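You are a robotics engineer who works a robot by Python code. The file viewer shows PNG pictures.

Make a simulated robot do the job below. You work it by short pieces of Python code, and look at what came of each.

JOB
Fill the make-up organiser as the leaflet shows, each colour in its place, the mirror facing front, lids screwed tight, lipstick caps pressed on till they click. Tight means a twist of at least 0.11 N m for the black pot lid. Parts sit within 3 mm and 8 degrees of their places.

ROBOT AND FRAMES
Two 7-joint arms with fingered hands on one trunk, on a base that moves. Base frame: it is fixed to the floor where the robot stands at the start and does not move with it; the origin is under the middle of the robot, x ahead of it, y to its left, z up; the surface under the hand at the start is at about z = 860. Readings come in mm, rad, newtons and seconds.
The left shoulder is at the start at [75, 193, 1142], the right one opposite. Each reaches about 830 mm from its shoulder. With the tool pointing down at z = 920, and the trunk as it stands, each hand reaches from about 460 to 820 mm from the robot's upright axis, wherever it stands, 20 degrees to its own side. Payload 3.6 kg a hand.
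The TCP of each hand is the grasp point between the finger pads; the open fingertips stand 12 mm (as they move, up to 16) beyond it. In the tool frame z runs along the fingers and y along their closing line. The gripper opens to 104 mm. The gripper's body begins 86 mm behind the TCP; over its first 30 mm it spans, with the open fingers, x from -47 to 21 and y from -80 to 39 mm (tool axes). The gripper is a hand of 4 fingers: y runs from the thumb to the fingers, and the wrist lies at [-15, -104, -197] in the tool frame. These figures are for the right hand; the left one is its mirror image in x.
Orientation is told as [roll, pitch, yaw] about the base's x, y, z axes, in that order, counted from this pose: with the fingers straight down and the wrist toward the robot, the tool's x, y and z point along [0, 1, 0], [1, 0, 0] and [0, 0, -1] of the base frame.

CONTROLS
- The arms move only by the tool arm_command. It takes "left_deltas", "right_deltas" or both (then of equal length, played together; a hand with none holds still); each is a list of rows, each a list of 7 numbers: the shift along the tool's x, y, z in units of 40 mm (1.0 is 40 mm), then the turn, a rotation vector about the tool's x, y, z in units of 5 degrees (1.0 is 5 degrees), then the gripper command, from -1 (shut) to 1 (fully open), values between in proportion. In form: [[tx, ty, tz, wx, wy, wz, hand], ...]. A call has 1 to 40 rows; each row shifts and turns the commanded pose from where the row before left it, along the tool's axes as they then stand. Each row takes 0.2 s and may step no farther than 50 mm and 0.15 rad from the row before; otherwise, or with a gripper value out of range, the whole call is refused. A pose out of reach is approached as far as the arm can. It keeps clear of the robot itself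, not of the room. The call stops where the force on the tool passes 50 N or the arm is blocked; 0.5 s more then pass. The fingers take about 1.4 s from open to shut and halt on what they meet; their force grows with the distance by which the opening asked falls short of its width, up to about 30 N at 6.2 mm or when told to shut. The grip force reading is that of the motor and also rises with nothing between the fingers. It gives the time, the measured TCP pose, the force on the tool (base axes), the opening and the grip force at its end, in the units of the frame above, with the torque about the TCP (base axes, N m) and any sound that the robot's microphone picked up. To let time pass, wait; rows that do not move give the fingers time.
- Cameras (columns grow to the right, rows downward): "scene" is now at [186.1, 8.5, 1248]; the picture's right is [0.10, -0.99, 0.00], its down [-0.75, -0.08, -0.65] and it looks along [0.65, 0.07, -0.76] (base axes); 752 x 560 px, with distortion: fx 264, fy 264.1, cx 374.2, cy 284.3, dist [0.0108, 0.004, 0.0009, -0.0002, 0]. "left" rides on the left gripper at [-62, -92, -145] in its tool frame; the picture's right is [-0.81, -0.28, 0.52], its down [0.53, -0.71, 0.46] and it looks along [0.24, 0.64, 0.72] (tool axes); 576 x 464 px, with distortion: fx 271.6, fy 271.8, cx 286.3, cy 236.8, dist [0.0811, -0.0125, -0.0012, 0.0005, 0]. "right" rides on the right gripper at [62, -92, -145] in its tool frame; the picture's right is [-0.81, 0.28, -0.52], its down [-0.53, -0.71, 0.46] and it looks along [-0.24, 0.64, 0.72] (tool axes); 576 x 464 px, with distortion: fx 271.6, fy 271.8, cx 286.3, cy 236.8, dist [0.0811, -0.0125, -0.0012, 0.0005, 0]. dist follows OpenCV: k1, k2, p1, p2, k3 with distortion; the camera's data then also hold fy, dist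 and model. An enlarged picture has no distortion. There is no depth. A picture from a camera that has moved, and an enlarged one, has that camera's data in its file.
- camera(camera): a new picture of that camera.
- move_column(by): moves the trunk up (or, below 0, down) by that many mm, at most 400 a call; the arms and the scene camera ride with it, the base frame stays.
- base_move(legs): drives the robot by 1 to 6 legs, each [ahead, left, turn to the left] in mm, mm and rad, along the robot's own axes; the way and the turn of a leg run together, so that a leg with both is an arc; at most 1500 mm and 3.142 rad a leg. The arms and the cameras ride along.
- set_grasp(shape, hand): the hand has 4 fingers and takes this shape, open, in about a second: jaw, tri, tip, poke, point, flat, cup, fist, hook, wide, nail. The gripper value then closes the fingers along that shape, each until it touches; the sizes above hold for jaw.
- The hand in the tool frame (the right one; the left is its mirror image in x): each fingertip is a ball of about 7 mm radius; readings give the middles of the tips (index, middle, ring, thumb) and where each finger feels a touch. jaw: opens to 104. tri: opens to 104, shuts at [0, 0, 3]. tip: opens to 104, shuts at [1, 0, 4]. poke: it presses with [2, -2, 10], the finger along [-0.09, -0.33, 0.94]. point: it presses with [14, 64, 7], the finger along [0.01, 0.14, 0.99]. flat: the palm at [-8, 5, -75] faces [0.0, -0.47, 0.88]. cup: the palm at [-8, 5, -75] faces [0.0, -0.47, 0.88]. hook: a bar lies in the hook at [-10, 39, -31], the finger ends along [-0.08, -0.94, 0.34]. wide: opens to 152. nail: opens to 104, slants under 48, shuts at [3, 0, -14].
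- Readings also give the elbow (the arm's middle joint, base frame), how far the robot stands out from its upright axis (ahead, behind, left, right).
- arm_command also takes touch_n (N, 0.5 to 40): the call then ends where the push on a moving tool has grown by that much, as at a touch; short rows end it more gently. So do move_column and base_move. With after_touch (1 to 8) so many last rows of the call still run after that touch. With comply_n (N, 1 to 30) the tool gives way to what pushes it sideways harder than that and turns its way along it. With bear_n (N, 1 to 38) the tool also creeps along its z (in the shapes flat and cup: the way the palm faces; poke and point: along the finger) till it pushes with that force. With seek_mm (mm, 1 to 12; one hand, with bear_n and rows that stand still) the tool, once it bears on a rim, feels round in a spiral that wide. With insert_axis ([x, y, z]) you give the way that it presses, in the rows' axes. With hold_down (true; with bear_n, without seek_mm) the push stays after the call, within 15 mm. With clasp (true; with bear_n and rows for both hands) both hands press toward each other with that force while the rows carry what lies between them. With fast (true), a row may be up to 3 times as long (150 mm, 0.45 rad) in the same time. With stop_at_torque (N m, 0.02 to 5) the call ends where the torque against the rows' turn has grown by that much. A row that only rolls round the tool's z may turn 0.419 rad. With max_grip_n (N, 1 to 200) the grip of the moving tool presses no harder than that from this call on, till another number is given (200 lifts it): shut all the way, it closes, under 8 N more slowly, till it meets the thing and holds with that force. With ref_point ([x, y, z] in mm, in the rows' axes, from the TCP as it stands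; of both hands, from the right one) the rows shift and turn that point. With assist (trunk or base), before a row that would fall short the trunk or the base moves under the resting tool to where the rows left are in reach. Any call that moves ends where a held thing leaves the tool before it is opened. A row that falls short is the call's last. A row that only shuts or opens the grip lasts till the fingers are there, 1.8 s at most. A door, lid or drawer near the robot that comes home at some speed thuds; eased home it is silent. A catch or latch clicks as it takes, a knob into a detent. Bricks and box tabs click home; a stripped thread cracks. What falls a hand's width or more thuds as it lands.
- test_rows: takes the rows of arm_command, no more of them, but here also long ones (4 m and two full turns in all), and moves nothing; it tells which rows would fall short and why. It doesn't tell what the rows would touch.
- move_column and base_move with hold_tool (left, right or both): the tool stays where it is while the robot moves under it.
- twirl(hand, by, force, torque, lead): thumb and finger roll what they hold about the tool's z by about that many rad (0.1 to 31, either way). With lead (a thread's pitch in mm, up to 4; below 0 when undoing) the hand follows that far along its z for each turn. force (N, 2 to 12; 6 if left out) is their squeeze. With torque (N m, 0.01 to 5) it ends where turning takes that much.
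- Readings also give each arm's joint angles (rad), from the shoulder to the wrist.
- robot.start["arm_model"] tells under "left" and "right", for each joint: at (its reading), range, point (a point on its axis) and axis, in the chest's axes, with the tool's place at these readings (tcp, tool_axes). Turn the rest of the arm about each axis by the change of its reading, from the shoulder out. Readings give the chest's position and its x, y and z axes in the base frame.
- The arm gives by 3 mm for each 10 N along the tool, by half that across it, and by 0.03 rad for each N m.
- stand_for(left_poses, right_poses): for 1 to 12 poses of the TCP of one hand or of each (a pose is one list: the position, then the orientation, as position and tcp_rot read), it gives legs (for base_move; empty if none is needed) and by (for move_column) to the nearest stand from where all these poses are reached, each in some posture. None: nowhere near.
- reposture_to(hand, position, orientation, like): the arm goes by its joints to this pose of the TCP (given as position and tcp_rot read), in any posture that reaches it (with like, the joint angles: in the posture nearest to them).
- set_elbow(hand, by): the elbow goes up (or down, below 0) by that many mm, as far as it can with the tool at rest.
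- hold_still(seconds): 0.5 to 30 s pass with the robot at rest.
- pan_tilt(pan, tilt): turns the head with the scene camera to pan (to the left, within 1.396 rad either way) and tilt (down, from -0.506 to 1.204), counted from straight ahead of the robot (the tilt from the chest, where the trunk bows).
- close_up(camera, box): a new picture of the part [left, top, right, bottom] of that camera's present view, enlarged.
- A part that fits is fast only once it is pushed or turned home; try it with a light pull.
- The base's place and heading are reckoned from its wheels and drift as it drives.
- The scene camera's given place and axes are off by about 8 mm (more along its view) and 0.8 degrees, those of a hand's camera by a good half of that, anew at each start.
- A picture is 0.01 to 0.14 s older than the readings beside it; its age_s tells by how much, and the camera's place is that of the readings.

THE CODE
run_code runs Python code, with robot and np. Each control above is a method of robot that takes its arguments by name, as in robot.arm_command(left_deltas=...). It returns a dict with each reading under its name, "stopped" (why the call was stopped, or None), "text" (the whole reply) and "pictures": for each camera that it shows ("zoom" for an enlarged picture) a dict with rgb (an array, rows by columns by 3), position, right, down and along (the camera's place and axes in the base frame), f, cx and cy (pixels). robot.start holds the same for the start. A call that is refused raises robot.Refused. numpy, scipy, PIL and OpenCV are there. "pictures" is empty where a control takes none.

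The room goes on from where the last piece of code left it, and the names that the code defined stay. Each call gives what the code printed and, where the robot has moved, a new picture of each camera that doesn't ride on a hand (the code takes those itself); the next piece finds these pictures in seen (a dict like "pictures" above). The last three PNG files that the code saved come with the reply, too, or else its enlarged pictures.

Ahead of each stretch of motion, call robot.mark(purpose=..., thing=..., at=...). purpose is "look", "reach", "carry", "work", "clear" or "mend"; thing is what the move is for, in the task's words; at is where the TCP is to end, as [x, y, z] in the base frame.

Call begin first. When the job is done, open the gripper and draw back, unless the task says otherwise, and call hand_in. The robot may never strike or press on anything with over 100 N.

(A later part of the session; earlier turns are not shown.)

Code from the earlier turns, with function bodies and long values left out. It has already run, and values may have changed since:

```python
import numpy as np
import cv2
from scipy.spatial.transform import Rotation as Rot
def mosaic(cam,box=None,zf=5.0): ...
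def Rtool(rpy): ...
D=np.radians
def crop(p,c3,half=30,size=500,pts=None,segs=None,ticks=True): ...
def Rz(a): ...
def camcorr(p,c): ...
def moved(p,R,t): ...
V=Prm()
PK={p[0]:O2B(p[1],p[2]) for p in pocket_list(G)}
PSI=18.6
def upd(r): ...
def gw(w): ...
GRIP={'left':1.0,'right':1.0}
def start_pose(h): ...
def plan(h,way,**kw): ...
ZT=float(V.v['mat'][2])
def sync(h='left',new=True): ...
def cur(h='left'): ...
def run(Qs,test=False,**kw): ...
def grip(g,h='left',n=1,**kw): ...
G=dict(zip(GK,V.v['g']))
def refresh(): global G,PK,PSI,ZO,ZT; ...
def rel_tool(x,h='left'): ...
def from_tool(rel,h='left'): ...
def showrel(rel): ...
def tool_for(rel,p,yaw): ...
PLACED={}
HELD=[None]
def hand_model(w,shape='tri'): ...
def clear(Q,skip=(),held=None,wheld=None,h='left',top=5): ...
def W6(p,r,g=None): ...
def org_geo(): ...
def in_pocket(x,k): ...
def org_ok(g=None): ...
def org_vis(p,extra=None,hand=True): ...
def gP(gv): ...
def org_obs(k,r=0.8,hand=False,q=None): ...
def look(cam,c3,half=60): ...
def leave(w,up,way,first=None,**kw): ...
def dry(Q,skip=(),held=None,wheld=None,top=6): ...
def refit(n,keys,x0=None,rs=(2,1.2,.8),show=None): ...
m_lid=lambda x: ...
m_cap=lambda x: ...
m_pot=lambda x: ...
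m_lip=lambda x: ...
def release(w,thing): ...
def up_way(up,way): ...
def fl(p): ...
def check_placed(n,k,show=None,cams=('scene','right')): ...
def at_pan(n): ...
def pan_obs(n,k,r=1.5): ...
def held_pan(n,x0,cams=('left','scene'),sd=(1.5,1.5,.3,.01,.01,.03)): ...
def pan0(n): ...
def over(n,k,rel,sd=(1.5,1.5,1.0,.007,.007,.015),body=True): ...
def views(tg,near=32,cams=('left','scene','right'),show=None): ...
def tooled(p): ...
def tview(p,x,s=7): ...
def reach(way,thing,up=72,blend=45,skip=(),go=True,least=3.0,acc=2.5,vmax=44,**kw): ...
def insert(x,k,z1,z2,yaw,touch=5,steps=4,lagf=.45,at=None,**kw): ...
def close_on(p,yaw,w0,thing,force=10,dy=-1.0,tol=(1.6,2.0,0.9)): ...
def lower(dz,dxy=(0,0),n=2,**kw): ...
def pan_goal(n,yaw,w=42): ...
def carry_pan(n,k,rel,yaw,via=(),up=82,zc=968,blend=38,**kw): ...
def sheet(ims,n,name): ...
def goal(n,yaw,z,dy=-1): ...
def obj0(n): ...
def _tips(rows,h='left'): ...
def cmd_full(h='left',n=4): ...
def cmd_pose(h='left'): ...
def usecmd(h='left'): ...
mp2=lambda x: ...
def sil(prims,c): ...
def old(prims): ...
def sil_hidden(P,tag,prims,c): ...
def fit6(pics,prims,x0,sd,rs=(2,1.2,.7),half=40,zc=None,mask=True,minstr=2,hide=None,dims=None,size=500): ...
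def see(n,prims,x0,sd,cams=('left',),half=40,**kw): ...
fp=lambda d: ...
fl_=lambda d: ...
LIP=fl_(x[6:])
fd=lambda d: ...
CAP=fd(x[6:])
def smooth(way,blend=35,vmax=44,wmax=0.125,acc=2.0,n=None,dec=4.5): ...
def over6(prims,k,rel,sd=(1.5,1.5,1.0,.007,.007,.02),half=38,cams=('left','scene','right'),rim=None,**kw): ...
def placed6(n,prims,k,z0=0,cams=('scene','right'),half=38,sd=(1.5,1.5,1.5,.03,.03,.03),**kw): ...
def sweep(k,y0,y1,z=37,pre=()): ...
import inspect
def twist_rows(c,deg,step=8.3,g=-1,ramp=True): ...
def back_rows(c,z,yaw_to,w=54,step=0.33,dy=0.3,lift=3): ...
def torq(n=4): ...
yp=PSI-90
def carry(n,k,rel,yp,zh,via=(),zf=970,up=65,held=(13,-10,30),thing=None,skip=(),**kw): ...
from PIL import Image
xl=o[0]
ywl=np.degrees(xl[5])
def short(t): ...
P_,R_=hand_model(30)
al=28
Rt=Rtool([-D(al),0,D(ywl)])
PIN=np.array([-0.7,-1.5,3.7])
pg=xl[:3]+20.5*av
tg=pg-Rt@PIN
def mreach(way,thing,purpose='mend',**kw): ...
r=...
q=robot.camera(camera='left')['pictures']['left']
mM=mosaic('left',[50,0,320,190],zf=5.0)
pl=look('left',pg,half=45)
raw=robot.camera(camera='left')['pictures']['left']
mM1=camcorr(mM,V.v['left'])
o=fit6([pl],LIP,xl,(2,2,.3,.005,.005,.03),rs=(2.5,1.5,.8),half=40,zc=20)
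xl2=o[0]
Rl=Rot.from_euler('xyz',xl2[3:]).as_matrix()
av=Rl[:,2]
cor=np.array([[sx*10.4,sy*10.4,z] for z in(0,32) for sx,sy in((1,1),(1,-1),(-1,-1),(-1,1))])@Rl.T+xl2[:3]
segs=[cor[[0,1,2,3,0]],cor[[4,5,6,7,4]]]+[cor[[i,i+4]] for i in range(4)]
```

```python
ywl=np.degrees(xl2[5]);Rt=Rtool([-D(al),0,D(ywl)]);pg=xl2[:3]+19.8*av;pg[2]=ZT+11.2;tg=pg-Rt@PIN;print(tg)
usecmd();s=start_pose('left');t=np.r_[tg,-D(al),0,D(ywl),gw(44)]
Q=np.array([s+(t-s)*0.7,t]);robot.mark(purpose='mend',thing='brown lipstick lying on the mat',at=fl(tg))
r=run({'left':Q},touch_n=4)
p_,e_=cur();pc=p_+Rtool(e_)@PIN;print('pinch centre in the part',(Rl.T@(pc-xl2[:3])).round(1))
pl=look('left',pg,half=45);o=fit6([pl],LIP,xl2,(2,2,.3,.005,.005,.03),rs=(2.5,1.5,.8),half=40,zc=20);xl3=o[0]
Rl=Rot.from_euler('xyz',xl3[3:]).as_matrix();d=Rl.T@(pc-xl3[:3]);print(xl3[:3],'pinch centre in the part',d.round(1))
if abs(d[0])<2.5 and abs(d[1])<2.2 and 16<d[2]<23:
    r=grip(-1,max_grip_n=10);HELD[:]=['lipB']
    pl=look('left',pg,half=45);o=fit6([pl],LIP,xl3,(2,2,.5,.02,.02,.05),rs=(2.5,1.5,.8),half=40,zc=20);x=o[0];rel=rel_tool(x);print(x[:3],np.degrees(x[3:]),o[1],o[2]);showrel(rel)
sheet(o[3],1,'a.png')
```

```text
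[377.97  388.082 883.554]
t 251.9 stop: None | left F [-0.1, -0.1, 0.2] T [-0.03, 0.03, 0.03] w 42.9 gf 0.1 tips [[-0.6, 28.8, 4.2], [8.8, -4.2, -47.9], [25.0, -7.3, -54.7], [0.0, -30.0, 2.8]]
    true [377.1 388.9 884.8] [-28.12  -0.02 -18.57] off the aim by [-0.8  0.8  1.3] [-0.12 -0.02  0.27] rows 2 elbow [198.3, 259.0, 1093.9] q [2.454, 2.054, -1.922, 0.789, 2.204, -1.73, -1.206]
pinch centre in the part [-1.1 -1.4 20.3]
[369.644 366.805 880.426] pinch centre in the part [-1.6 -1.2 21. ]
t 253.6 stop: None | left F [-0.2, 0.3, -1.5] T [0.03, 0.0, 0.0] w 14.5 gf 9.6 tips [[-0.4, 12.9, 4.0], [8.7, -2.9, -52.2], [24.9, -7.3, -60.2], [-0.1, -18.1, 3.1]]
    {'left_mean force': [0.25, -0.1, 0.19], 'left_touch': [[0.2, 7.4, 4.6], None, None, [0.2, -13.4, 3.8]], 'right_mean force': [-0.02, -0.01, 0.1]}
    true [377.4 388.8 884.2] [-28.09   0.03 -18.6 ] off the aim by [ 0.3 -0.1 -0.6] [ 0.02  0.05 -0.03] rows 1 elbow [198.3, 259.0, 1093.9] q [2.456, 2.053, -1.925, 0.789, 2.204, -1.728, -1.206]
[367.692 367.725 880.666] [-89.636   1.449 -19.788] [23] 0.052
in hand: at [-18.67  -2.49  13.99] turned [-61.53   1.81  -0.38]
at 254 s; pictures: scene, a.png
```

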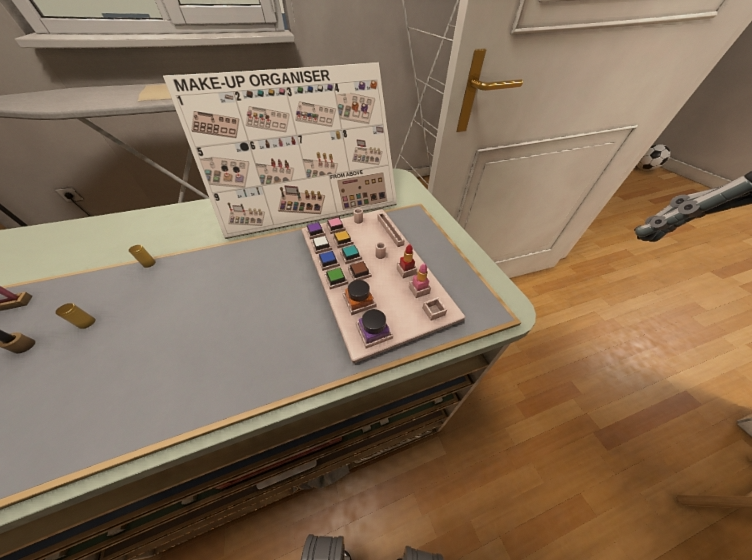

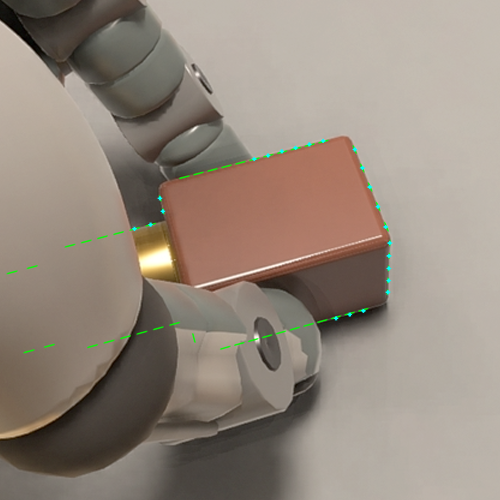

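```python
usecmd();s=start_pose('left');Q=np.tile(s,(4,1));Q[:,2]+=[4,12,22,30]
robot.mark(purpose='mend',thing='brown lipstick, lifted off the mat',at=fl(Q[-1,:3]))
r=run({'left':Q})
x0=from_tool(rel);pl=look('left',x0[:3]+20*av,half=45);o=fit6([pl],LIP,x0,(1,1,1,.03,.03,.05),rs=(2.5,1.5,.8),half=40,zc=20);x=o[0];rel2=rel_tool(x);print(x[:3],np.degrees(x[3:]),o[1],o[2]);showrel(rel2)
sheet(o[3],1,'a.png')
```

```text
t 254.8 stop: None | left F [0.5, -0.3, 0.4] T [-0.01, -0.02, -0.01] w 13.4 gf 10.2 tips [[-0.2, 12.9, 3.9], [7.9, -1.6, -58.7], [24.9, -4.8, -65.0], [-0.1, -18.1, 3.1]]
    {'left_touch': [[0.0, 8.3, 4.3], None, None, [-0.1, -12.8, 2.7]]}
    true [377.3 388.  914.3] [-27.93   0.06 -18.58] off the aim by [-0.7 -0.1  0.8] [0.06 0.06 0.28] rows 4 elbow [191.2, 259.3, 1106.7] q [2.375, 2.065, -1.794, 0.841, 2.197, -1.763, -1.141]
[367.624 366.806 910.808] [-89.97    1.34  -19.839] [23] 0.034
in hand: at [-18.79  -2.42  13.95] turned [-62.03   1.72  -0.51]
at 255 s; pictures: scene, a.png
```

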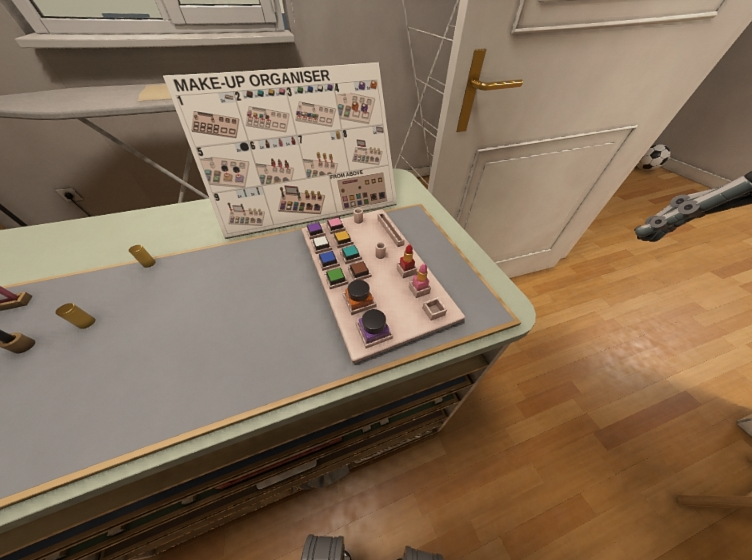

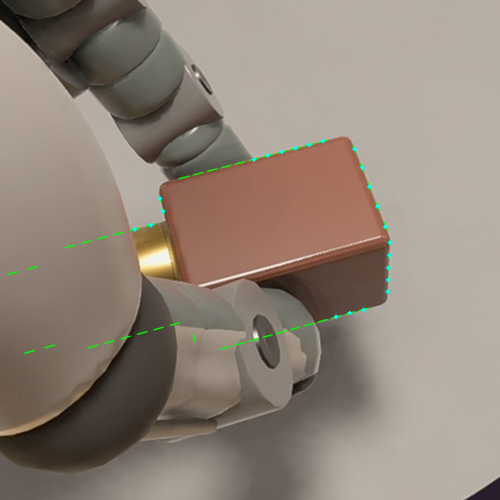

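```python
rel=rel2;print(type(rel),[np.shape(a) for a in rel])
Rr,pr=(rel[0],rel[1]) if np.shape(rel[0])==(3,3) else (rel[1],rel[0])
pts=np.array([[sx*10.4,sy*10.4,z] for z in(0,16,32) for sx in(-1,0,1) for sy in(-1,0,1)]+[[sx*7,sy*7,z] for z in(45,58,68) for sx in(-1,1) for sy in(-1,1)])@Rr.T+pr
pa,ra=tool_for(rel,PK['lip2']+[0,0,24],yp);print(pa,np.degrees(ra))
ya=np.degrees(ra[2])
way=[(400,340,965,-22,None,(D(-24),0)),(570,30,1000,-52,None,(D(5),0)),(600,-200,1000,-66,None,(D(32),0)),(pa[0],pa[1],975,ya,None,tuple(ra[:2])),(pa[0],pa[1],pa[2],ya,None,tuple(ra[:2]))]
r=mreach(way,'brown lipstick',skip=['lipB'],held=pts,go=False,vmax=40)
```

```text
<class 'tuple'> [(3, 3), (3,)]
[ 578.966 -365.833  932.545] [ 62.038  -1.261 -72.39 ]
26 rows row 16, 17, 18, 19, 20, 21, 22, 23, 24, 26 (row 16: joint 4 at its end (1 is at the shoulder); short by 26.0 mm and 0.07 rad [('lip2', (8.2, 26, 'hand')), ('plate', (24.0, 26, 'hand')), ('lipP', (26.9, 22, 'hand')), ('lip1', (27.0, 26, 'hand')), ('mat', (31.6, 1, 'hand')), ('lidA', (42.9, 20, 'hand'))]
NOT MOVED
at 255 s; pictures: scene
```

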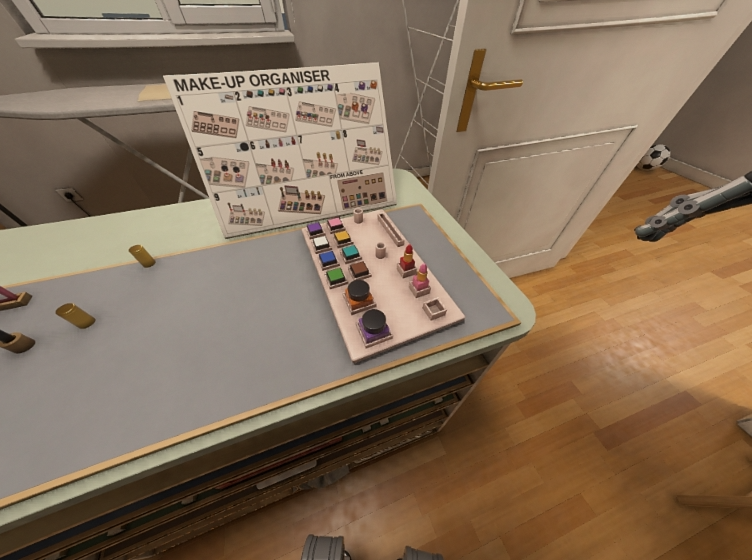

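```python
cands={}
for i,(a,b,c_) in enumerate([((590,30,1000,-50,-10),(640,-220,1000,-64,15),(592,-365,985,50)),((590,30,1000,-50,-12),(640,-250,1000,-64,10),(592,-368,990,42)),((590,30,1000,-50,-14),(620,-250,1000,-64,3),(585,-366,995,30))]):
    way=[(400,340,965,-22,None,(D(-25),0)),(*a[:4],None,(D(a[4]),0)),(*b[:4],None,(D(b[4]),0)),(*c_[:3],ya,None,(D(c_[3]),0)),(pa[0],pa[1],955,ya,None,tuple(ra[:2])),(pa[0],pa[1],pa[2],ya,None,tuple(ra[:2]))]
    cands[i]=way;mreach(way,'brown lipstick',skip=['lipB'],held=pts,go=False,vmax=42)
```

```text
27 rows ok [('lip2', (8.2, 27, 'hand')), ('lipP', (16.0, 22, 'hand')), ('plate', (24.0, 27, 'hand')), ('lip1', (27.0, 27, 'hand')), ('mat', (31.7, 1, 'hand')), ('brushK', (41.6, 6, 'hand'))]
NOT MOVED
29 rows ok [('lip2', (8.2, 29, 'hand')), ('lipP', (18.9, 22, 'hand')), ('plate', (24.0, 29, 'hand')), ('lip1', (27.0, 29, 'hand')), ('mat', (31.7, 1, 'hand')), ('brushK', (41.4, 7, 'hand'))]
NOT MOVED
30 rows ok [('lip2', (8.2, 30, 'hand')), ('plate', (24.0, 30, 'hand')), ('lip1', (27.0, 30, 'hand')), ('lipP', (29.4, 29, 'hand')), ('mat', (31.7, 1, 'hand')), ('brushK', (40.9, 7, 'hand'))]
NOT MOVED
at 255 s; pictures: scene
```

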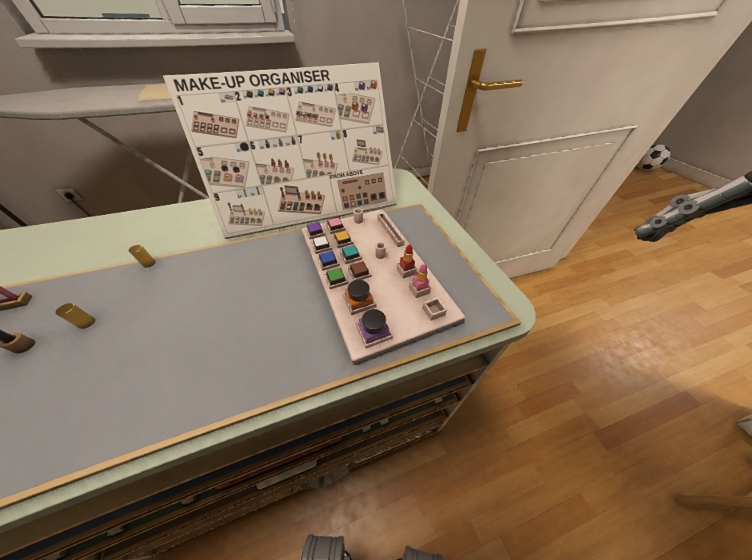

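```python
way=[(400,340,965,-22,None,(D(-25),0)),(590,30,1000,-50,None,(D(-11),0)),(632,-235,1002,-64,None,(D(12),0)),(582,-367,992,ya,None,(D(45),0)),(pa[0],pa[1],955,ya,None,tuple(ra[:2])),(pa[0],pa[1],pa[2],ya,None,tuple(ra[:2]))]
r=mreach(way,'brown lipstick to its pocket',skip=['lipB'],held=pts,vmax=42)
if r and not r['stopped']:
    x,ims=over6(LIP,'lip2',rel,sd=(2,2,2,.02,.02,.04),half=48,rs=(3,2,1.2,.7));sheet(ims,3,'a.png')
```

```text
28 rows ok [('lip2', (8.2, 28, 'hand')), ('plate', (24.0, 28, 'hand')), ('lip1', (27.0, 28, 'hand')), ('lipP', (27.3, 22, 'hand')), ('mat', (31.7, 1, 'hand')), ('brushK', (41.4, 6, 'hand'))]
t 260.7 stop: None | left F [0.0, 0.4, -0.6] T [0.0, -0.01, -0.02] w 13.4 gf 9.9 tips [[-0.3, 13.1, 3.9], [7.9, -1.6, -58.7], [24.7, -3.8, -66.1], [-0.1, -18.1, 3.1]]
    {'left_touch': [[-0.1, 7.6, 3.6], None, None, [-1.0, -13.5, 2.5]]}
    true [ 579.4 -366.2  933.2] [ 62.04  -1.52 -72.55] off the aim by [ 0.4 -0.4  0.7] [-0.   -0.26 -0.16] rows 28 elbow [557.1, -121.0, 1166.2] q [2.211, 0.012, -2.053, 2.225, 0.314, -1.763, 0.913]
   left [ 0.9  1.4 -0.6 -0.7  1.9 -0.1] (157, 120) 0.081
   scene [-0.2  0.2  0.1 -0.5 -0.3  0.2] 22 0.46
   right [ 0.5 -0.3  0.6  0.3  1.1 -0. ] 268 0.088
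[21, 13, 2] 0.322 in hand: at [-18.22  -4.31  15.55] turned [-58.92   5.07  -1.28]
against lip2 : X,Y,Z [-1.97 -1.23 24.39] tilt [3.19 1.99] yaw 2.44
at 261 s; pictures: scene, a.png
```

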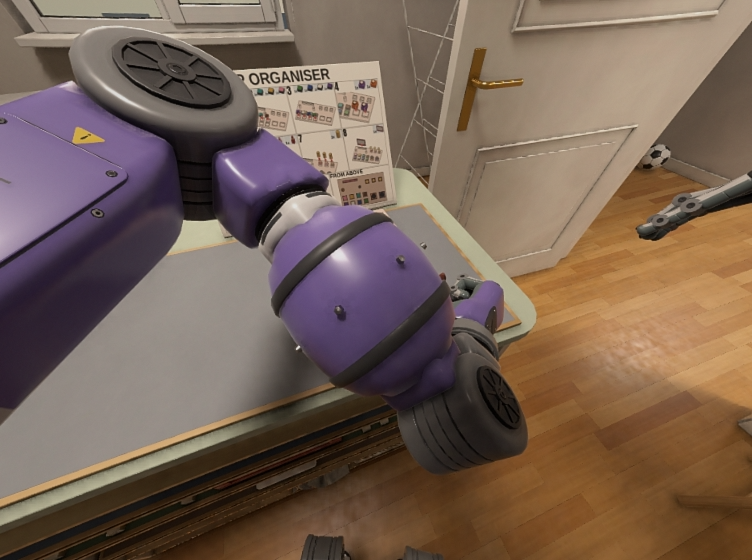

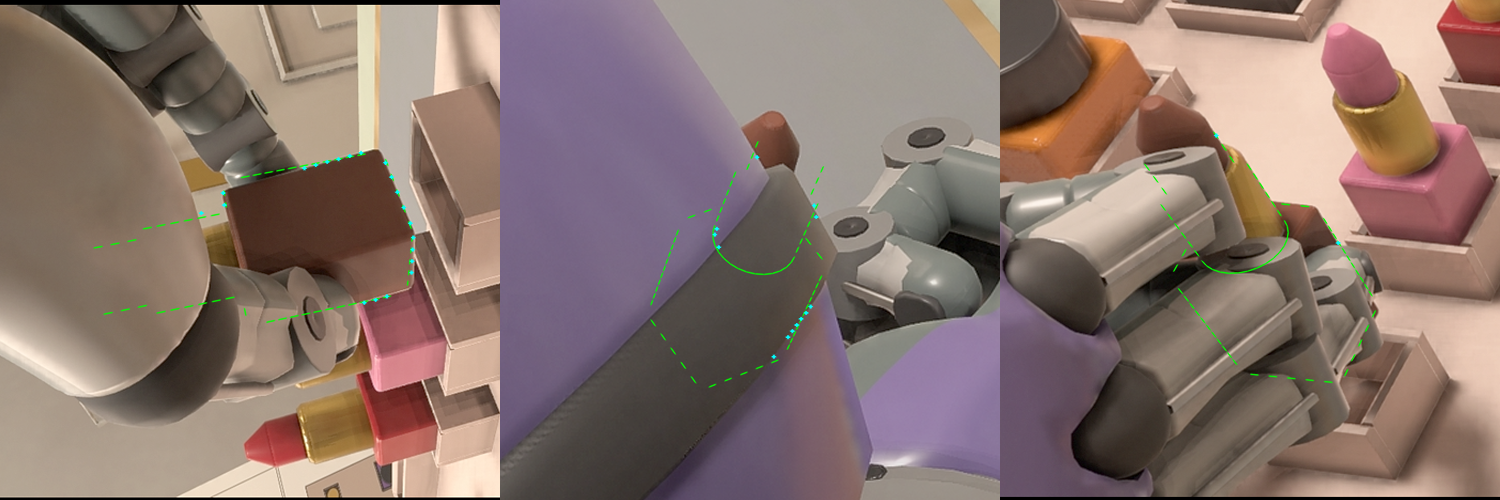

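```python
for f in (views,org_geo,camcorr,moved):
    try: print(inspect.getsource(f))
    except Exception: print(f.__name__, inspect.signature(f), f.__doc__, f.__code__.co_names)
print(G)
x0=from_tool(rel);in_pocket(x0,'lip2')
pl=look('left',PK['lip2']+[0,0,25],half=50);pr_=look('right',PK['lip2']+[0,0,45],half=70)
def boxsegs(c,R,hx,hy,z0,z1):
    cor=np.array([[sx*hx,sy*hy,z] for z in(z0,z1) for sx,sy in((1,1),(1,-1),(-1,-1),(-1,1))])@R.T+c
    return [cor[[0,1,2,3,0]],cor[[4,5,6,7,4]]]+[cor[[i,i+4]] for i in range(4)]
Ro=Rz(D(PSI));R0_=Rot.from_euler('xyz',x0[3:]).as_matrix()
segs=boxsegs(x0[:3],R0_,10.4,10.4,0,32)+[np.array([x0[:3],x0[:3]+68*R0_[:,2]])]
for k in('lip0','lip1','lip2'): segs+=boxsegs(PK[k],Ro,13.4,13.4,0,15.8)
sheet([crop(pl,PK['lip2']+[0,0,25],half=45,size=800,segs=segs,ticks=False),crop(pr_,PK['lip2']+[0,0,45],half=55,size=800,segs=segs,ticks=False)],2,'a.png')
```

```text
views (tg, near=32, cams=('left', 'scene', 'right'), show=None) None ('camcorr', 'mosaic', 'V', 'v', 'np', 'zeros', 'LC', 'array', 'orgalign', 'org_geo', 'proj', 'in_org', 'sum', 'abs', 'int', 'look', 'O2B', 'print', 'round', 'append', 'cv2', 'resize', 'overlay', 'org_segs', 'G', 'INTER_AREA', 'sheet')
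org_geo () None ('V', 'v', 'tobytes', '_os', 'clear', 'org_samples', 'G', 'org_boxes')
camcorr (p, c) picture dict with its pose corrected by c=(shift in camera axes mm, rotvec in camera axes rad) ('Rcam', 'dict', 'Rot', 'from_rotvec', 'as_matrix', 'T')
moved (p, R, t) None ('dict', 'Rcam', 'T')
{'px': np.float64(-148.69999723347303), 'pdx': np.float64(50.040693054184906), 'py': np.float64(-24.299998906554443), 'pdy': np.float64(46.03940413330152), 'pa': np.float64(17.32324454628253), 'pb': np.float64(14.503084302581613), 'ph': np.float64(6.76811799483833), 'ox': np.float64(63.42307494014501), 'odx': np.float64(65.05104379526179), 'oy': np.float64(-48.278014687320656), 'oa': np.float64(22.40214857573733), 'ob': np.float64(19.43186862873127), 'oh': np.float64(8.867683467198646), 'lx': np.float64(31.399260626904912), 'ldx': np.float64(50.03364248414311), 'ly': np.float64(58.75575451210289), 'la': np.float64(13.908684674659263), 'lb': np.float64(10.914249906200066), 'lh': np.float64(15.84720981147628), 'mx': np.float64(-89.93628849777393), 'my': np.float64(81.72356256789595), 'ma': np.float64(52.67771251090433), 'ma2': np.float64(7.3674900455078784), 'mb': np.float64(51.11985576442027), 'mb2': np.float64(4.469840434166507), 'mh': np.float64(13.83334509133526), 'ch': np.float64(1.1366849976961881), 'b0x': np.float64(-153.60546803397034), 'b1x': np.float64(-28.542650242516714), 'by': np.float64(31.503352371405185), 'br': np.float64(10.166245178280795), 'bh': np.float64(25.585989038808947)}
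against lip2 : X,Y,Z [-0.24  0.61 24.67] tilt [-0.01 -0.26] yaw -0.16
at 261 s; pictures: a.png
```

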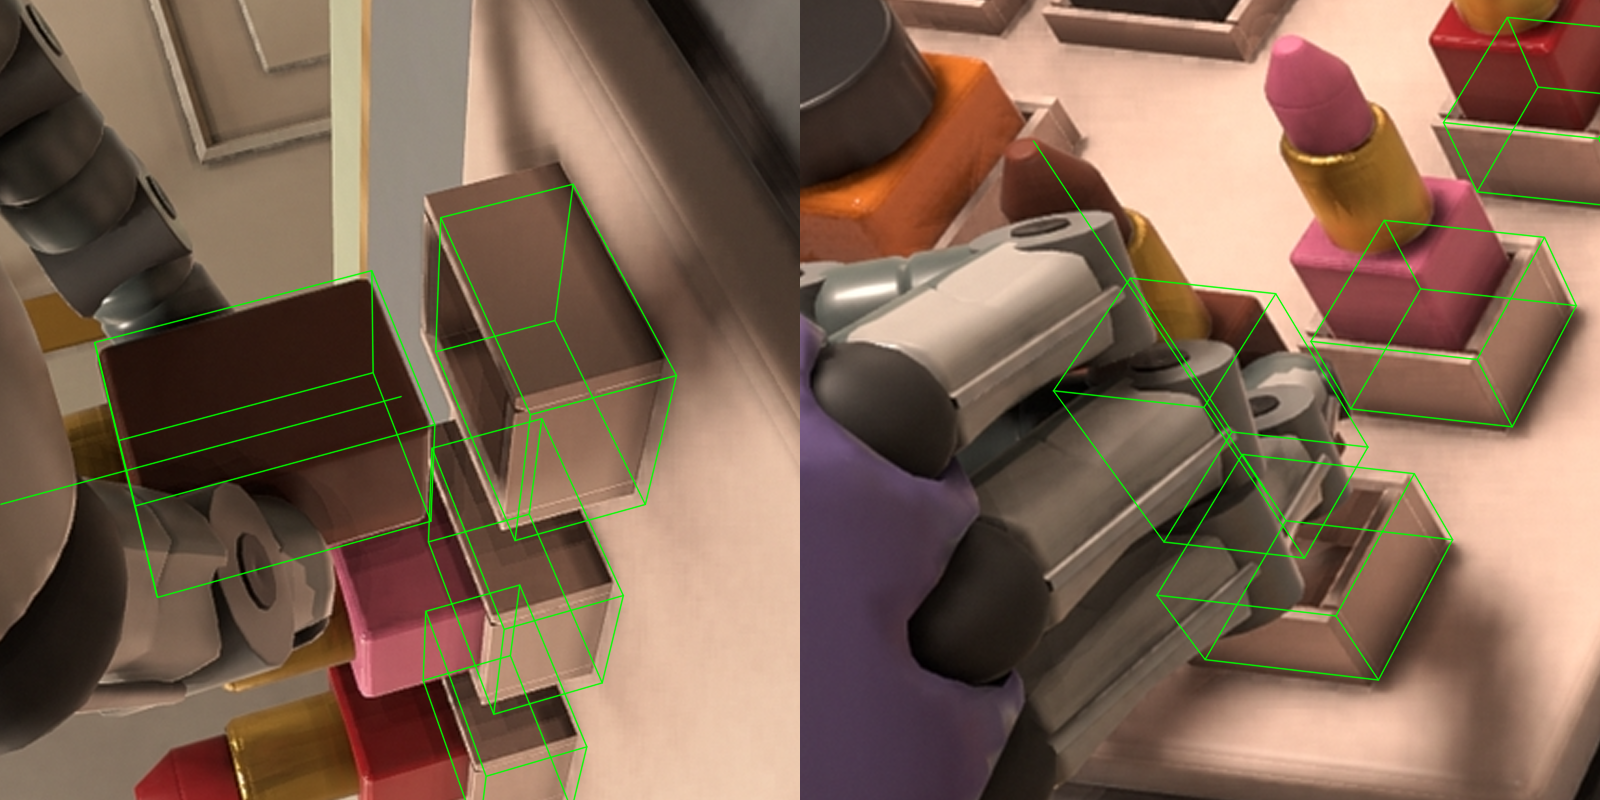

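```python
def handfix(x0,tg,show=None,near=45):
    pa_=views(tg,near=near,cams=('left',),show=show);pa_=pa_[0] if isinstance(pa_,(list,tuple)) else pa_
    pa_=pa_[0] if isinstance(pa_,(list,tuple)) else pa_
    pn=camcorr(robot.camera(camera='left')['pictures']['left'],V.v['left'])
    return pa_,pn
tgp=PK['lip2']+[0,0,25]
pa_,pn=handfix(x0,tgp,show='b.png');print(type(pa_))
pn=look('left',tgp,half=45)
# rigid change between the nominal and the aligned camera (zoom axes may differ, so compare by projection of the part)
o=fit6([pl],LIP,x0,(1,1,1,.01,.01,.02),rs=(1.5,.8),half=40,zc=20);xn=o[0];print('nominal');in_pocket(xn,'lip2')
o=fit6([pa_],LIP,xn+np.r_[Ro@[0,1.9,0],0,0,0]-[0,0,1.3,0,0,0],(.8,1.5,1.5,.005,.005,.01),rs=(2,1.5,.8),half=40,zc=20);xa=o[0];print('aligned');in_pocket(xa,'lip2')
print('camera shift in organiser axes',(Rz(V.v['org'][3]).T@(np.array(pa_['position'])-pn['position'])).round(2))
vr=views(PK['lip2']+[0,0,45],near=45,cams=('right',));vr=vr[0] if isinstance(vr,(list,tuple)) else vr;vr=vr[0] if isinstance(vr,(list,tuple)) else vr
def ring(c,R,r,z): a=np.linspace(0,2*np.pi,25);return np.c_[r*np.cos(a),r*np.sin(a),0*a+z]@R.T+c
Ra=Rot.from_euler('xyz',xa[3:]).as_matrix()
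segs=[]
for c_,R_ in((xa[:3],Ra),(PK['lip1'],Ro)): segs+=[ring(c_,R_,2,66.5),ring(c_,R_,6.17,58),ring(c_,R_,7.9,50)]+boxsegs(c_,R_,10.4,10.4,31,32)[1:2]
s2=boxsegs(xa[:3],Ra,10.4,10.4,0,32)
for k in('lip0','lip1','lip2'): s2+=boxsegs(PK[k],Ro,13.9,13.9,0,15.8)
sheet([crop(pa_,tgp,half=40,size=800,segs=s2,ticks=False),crop(vr,PK['lip2']+[12,4,68],half=45,size=800,segs=segs,ticks=False)],2,'a.png')
```

```text
left [ 1.   1.6 -0.8 -0.   1.4 -0.6] (159, 120) 0.082
<class 'dict'>
nominal
against lip2 : X,Y,Z [-0.09  0.37 24.83] tilt [-0.32 -0.44] yaw 0.47
aligned
against lip2 : X,Y,Z [-0.42 -1.65 24.12] tilt [-0.41 -0.45] yaw 0.56
camera shift in organiser axes [-0.57 -1.87 -0.52]
   right [ 0.5 -0.3  0.6  0.3  1.1 -0. ] 267 0.085
at 261 s; pictures: b.png, a.png
```

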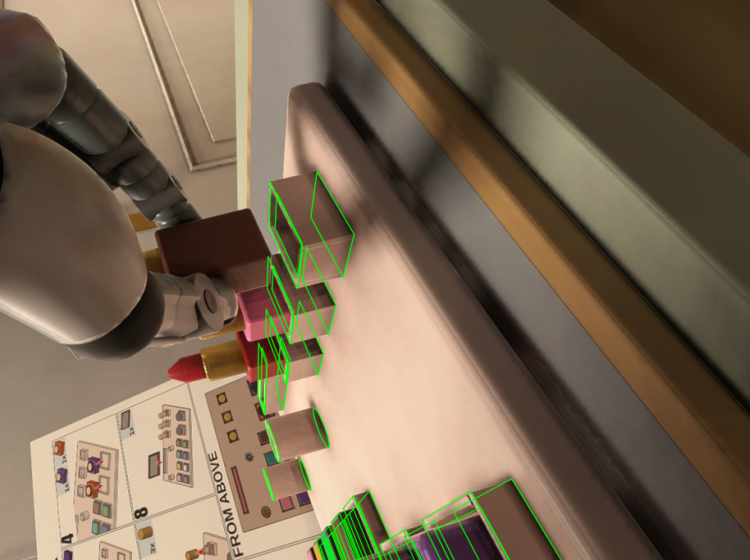

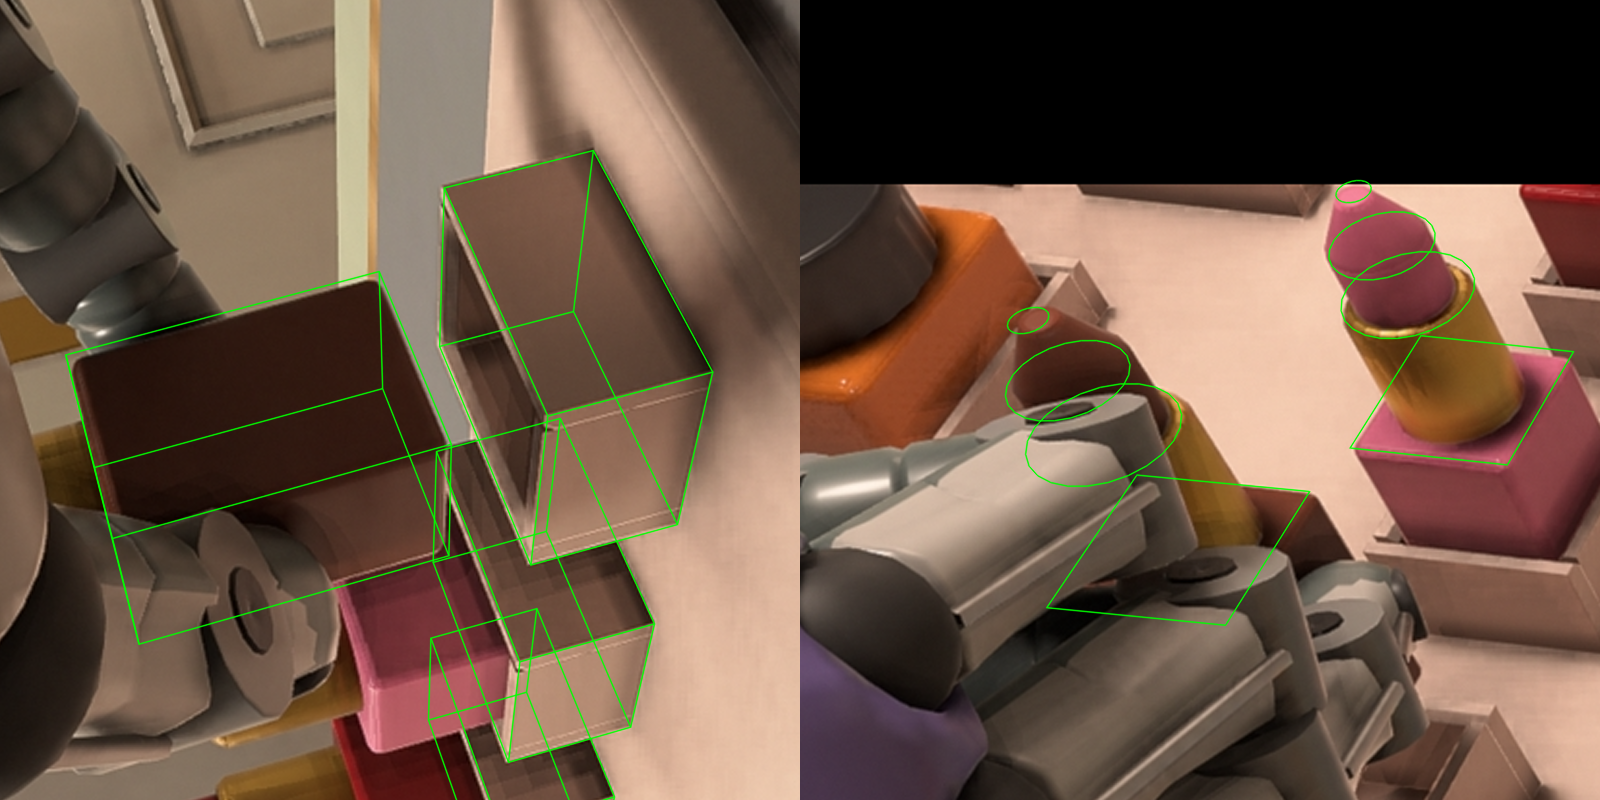

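```python
xa2=xa.copy();xa2[:3]+=Rz(V.v['org'][3])@[-0.35,0,0];in_pocket(xa2,'lip2')
robot.mark(purpose='carry',thing='brown lipstick into its pocket',at=fl(PK['lip2']+[0,0,12]))
r,x2=insert(xa2,'lip2',21.5,2.5,yp,touch=4,steps=6,lagf=.4,comply_n=2)
pa_=views(tgp,near=45,cams=('left',));pa_=pa_[0];pa_=pa_[0] if isinstance(pa_,(list,tuple)) else pa_
Ra=Rot.from_euler('xyz',x2[3:]).as_matrix();s2=boxsegs(x2[:3],Ra,10.4,10.4,0,32)
vr=look('right',PK['lip2']+[0,0,40],half=60)
sheet([crop(pa_,tgp,half=40,size=700,segs=s2,ticks=False),crop(vr,PK['lip2']+[0,0,40],half=50,size=700,ticks=False)],2,'a.png')
```

```text
against lip2 : X,Y,Z [-0.77 -1.65 24.12] tilt [-0.41 -0.45] yaw 0.56
t 262.1 stop: stopped in row 5 (left hand): the force on the tool changed by as much as was asked; the commanded pose now lies on the row's line, as far along as the tool got | left F [-0.1, 0.3, -0.8] T [0.02, 0.03, 0.0] w 13.3 gf 9.8 tips [[-1.4, 11.9, 3.7], [7.9, -1.6, -58.7], [24.7, -3.8, -66.1], [-0.1, -18.1, 3.1]]
    {'left_touch': [[0.2, 8.1, 3.9], None, None, [0.2, -13.4, 4.4]], 'stopped in row 5 (left hand)': "the force on the tool changed by as much as was asked; the commanded pose now lies on the row's line, as far along as the tool got"}
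    true [ 579.3 -367.5  921.8] [ 62.15  -0.66 -72.97] off the aim by [ 0.2  0.6 10.2] [-0.28  0.4   0.15] rows 6 elbow [559.1, -123.0, 1159.8] q [2.19, -0.002, -2.072, 2.204, 0.297, -1.754, 0.906]
against lip2 : X,Y,Z [-0.41 -0.74 12.73] tilt [-0.26  0.41] yaw 0.14
lag [ 0.5 -0.3  0.8] -> [-0.5 -0.2 -0.4]
   left [ 0.4  0.5 -0.9 -0.3 -0.7  0.4] (133, 87) 0.1
at 262 s; pictures: scene, a.png
```

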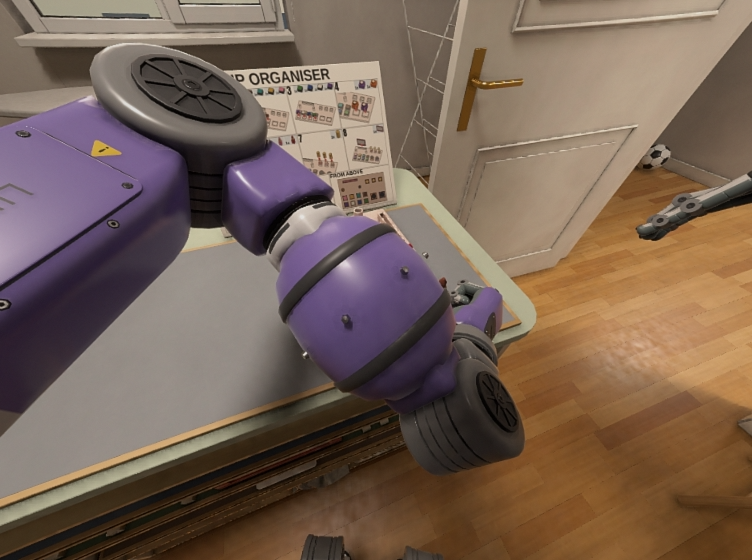

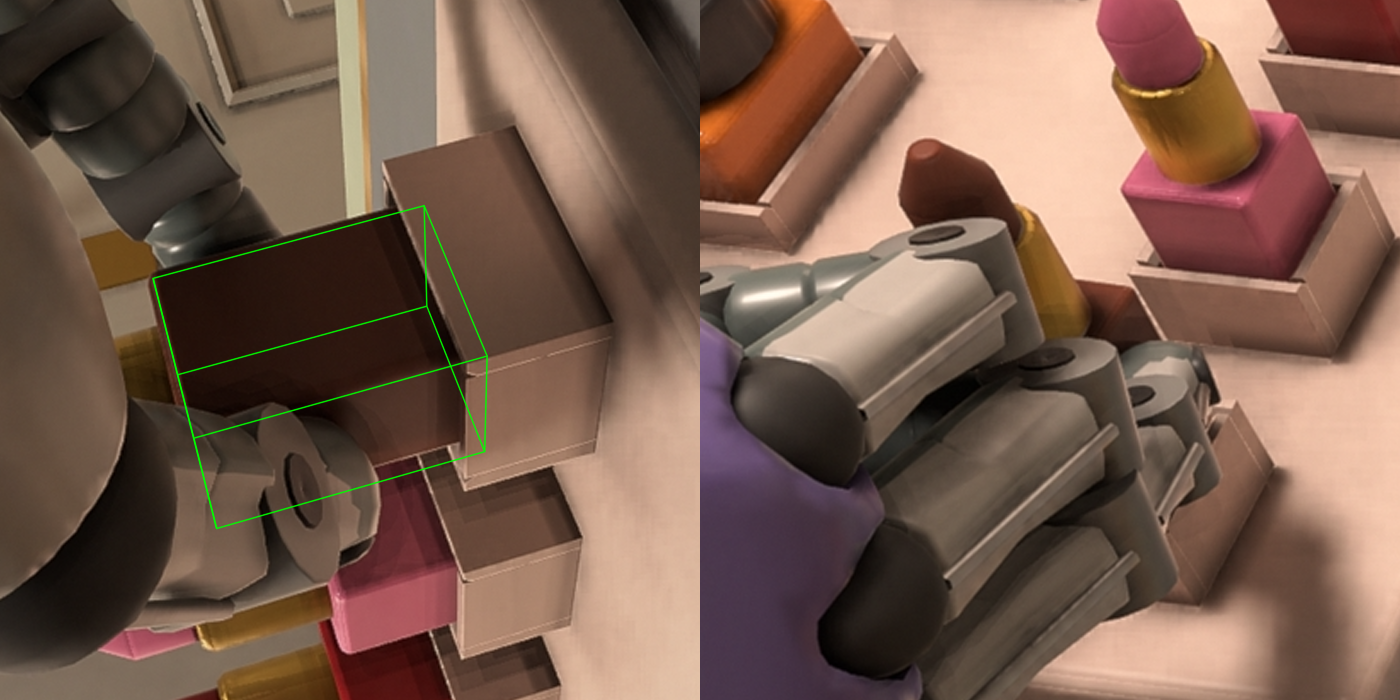

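```python
r=lower(10.3,(0,0.2),n=3,touch_n=5,comply_n=2)
x2=from_tool(rel_tool(x2)) if False else None
pa_=views(tgp,near=45,cams=('left',));pa_=pa_[0];pa_=pa_[0] if isinstance(pa_,(list,tuple)) else pa_
x0=from_tool(rel);x0[:3]+=Rz(V.v['org'][3])@[-.5,-.5,0]
o=fit6([pa_],LIP,x0,(.6,1,1.5,.005,.005,.01),rs=(2,1.5,.8),half=40,zc=20,hide=None);xa=o[0];in_pocket(xa,'lip2')
vr=look('right',PK['lip2']+[0,0,40],half=60)
sheet([cv2.resize(o[3][0],(700,700)),crop(vr,PK['lip2']+[0,0,40],half=50,size=700,ticks=False)],2,'a.png')
```

```text
t 263.1 stop: None | left F [-1.8, 0.7, 0.5] T [-0.05, 0.02, 0.03] w 13.2 gf 10.1 tips [[-1.4, 11.9, 3.7], [7.9, -1.6, -58.7], [24.7, -3.8, -66.1], [-0.1, -18.1, 3.1]]
    {'left_touch': [[0.2, 8.0, 3.7], None, None, [0.0, -12.9, 2.5]]}
    true [ 579.4 -366.4  911.5] [ 62.39  -0.73 -72.9 ] off the aim by [ 0.   1.3 -0. ] [ 0.24 -0.08  0.07] rows 3 elbow [558.3, -124.3, 1151.8] q [2.168, -0.009, -2.093, 2.189, 0.274, -1.754, 0.915]
   left [-0.7 -0.2 -1.2  1.3 -0.1 -2.3] (111, 66) 0.129
against lip2 : X,Y,Z [-0.56  0.36  1.38] tilt [0.37 0.55] yaw -0.45
at 263 s; pictures: scene, a.png
```

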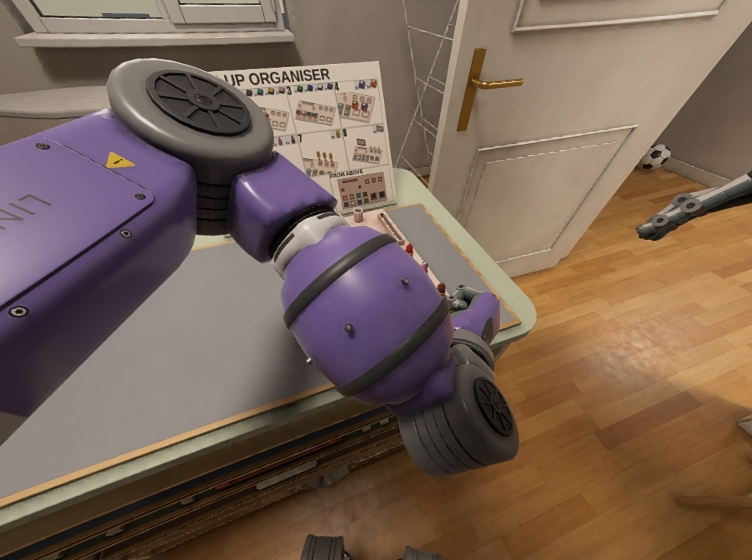

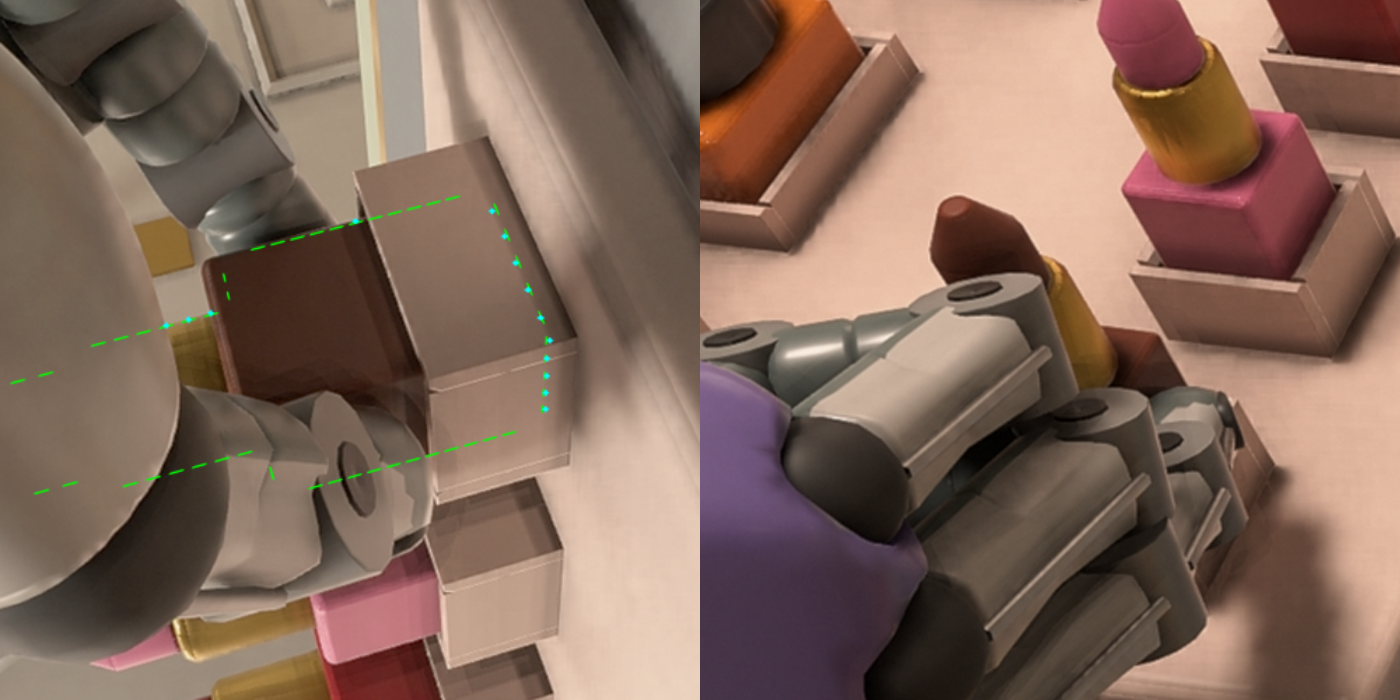

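```python
r=release(44,'brown lipstick')
HELD[:]=[None];PLACED['lipB']=[PK['lip2'][0],PK['lip2'][1],D(PSI),ZO]
s=start_pose('left');p,yw=goal('capA',-65,30,dy=-1.5);print(p,yw)
way=[(s[0]-8,s[1]-3,s[2]+58,np.degrees(s[5]),None,tuple(s[3:5])),(588,-355,995,-71,None,(D(44),0)),(650,-215,1005,-68,None,(D(12),0)),(730,110,985,yw,None,(0,0)),(p[0],p[1],945,yw,None,(0,0))]
r=mreach(way,'first gold cap',purpose='reach',blend=35,least=1.5)
```

```text
t 264.4 stop: None | left F [0.0, 0.0, -0.5] T [-0.03, -0.02, -0.03] w 43.5 gf 0.1 tips [[0.0, 29.1, 4.0], [8.7, -3.7, -48.8], [26.1, -7.5, -56.6], [0.2, -31.3, 2.9]]
    {'left_mean force': [-0.31, 0.25, 0.08], 'right_mean force': [0.1, -0.02, 0.24]}
    true [ 579.9 -366.6  911.5] [ 62.39  -0.78 -72.95] off the aim by [ 0.5 -0.2  0.1] [ 0.   -0.05 -0.05] rows 1 elbow [557.9, -124.1, 1150.8] q [2.168, -0.007, -2.093, 2.189, 0.272, -1.752, 0.915]
[746.04  178.338 899.415] -65
21 rows ok [('lipB', (7.4, 1, 'hand')), ('lip2', (8.6, 1, 'hand')), ('plate', (13.1, 1, 'hand')), ('capA', (28.1, 21, 'hand')), ('mat', (29.1, 1, 'hand')), ('lipP', (31.5, 6, 'hand'))]
t 268.9 stop: None | left F [-0.1, -0.8, 0.0] T [0.0, 0.02, -0.02] w 44.1 gf 0.1 tips [[0.0, 29.1, 4.0], [8.5, -2.8, -47.6], [25.7, -7.4, -56.2], [-0.5, -30.5, 3.2]]
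    true [744.8 180.4 944.7] [  0.04  -0.21 -65.14] off the aim by [-1.2  2.1 -0.3] [ 0.04 -0.21 -0.14] rows 21 elbow [433.2, 213.2, 1138.1] q [2.072, 1.234, -1.532, 0.932, 2.182, -1.395, -1.321]
at 269 s; pictures: scene
```

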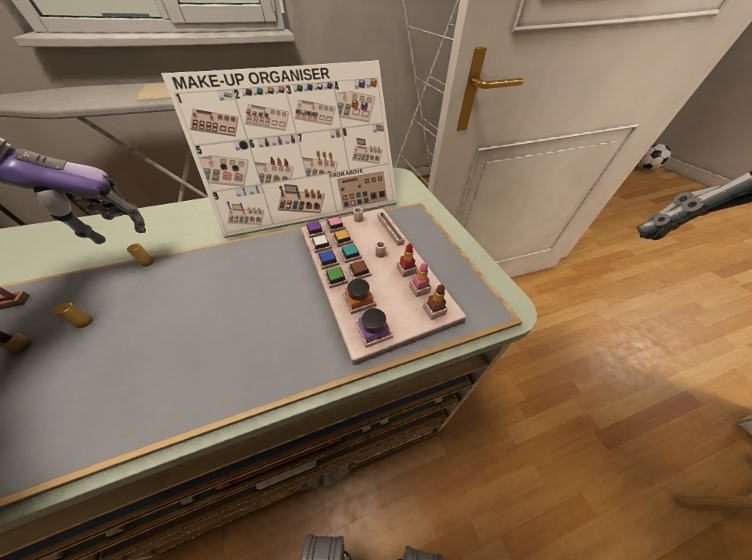

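```python
LX={};ims=[]
for n,k in(('lipR','lip0'),('lipP','lip1'),('lipB','lip2')):
    LX[k],i1=placed6(n,LIP,k,z0=0,half=48);ims+=i1
x,i2=see('capA',CAP,obj0('capA'),(3,3,.4,.004,.004,.01),half=40,rs=(3,2,1.2,.7));xC=x.copy()
sheet(ims+i2,4,'a.png')
```

```text
scene [ 0.2  0.  -0.  -0.1 -0.2 -0.1] 312 0.021
   right [ 0.5 -0.4  0.7  0.2  1.1 -0.1] 296 0.071
[48, 48] 0.04 in hand: at [-276.93  434.44   60.83] turned [ 0.29 -0.07 84.46]
against lip0 : X,Y,Z [-0.04 -0.2  -0.07] tilt [ 0.09 -0.12] yaw 0.44
   scene [ 0.2  0.  -0.  -0.1 -0.1 -0.1] 311 0.024
   right [ 0.5 -0.4  0.8  0.3  1.  -0.1] 309 0.065
[47, 44] 0.068 in hand: at [-327.03  429.14   60.52] turned [ 0.37  0.08 83.74]
against lip1 : X,Y,Z [ 0.31 -0.26  0.18] tilt [0.17 0.02] yaw -0.29
   scene [ 0.2  0.  -0.  -0.1 -0.1 -0.1] 324 0.025
   right [ 0.5 -0.4  0.8  0.2  1.   0. ] 312 0.07
[47, 46] 0.07 in hand: at [-376.65  424.68   60.5 ] turned [ 0.24  0.24 84.  ]
against lip2 : X,Y,Z [0.09 0.47 0.15] tilt [0.03 0.18] yaw -0.02
capA at [746.  179.8 869.3] [ -0.   -0.1 -65.1] [51] 0.089 in hand: at [ 0.77  0.75 75.4 ] turned [-0.08  0.11 -0.  ]
at 269 s; pictures: a.png
```

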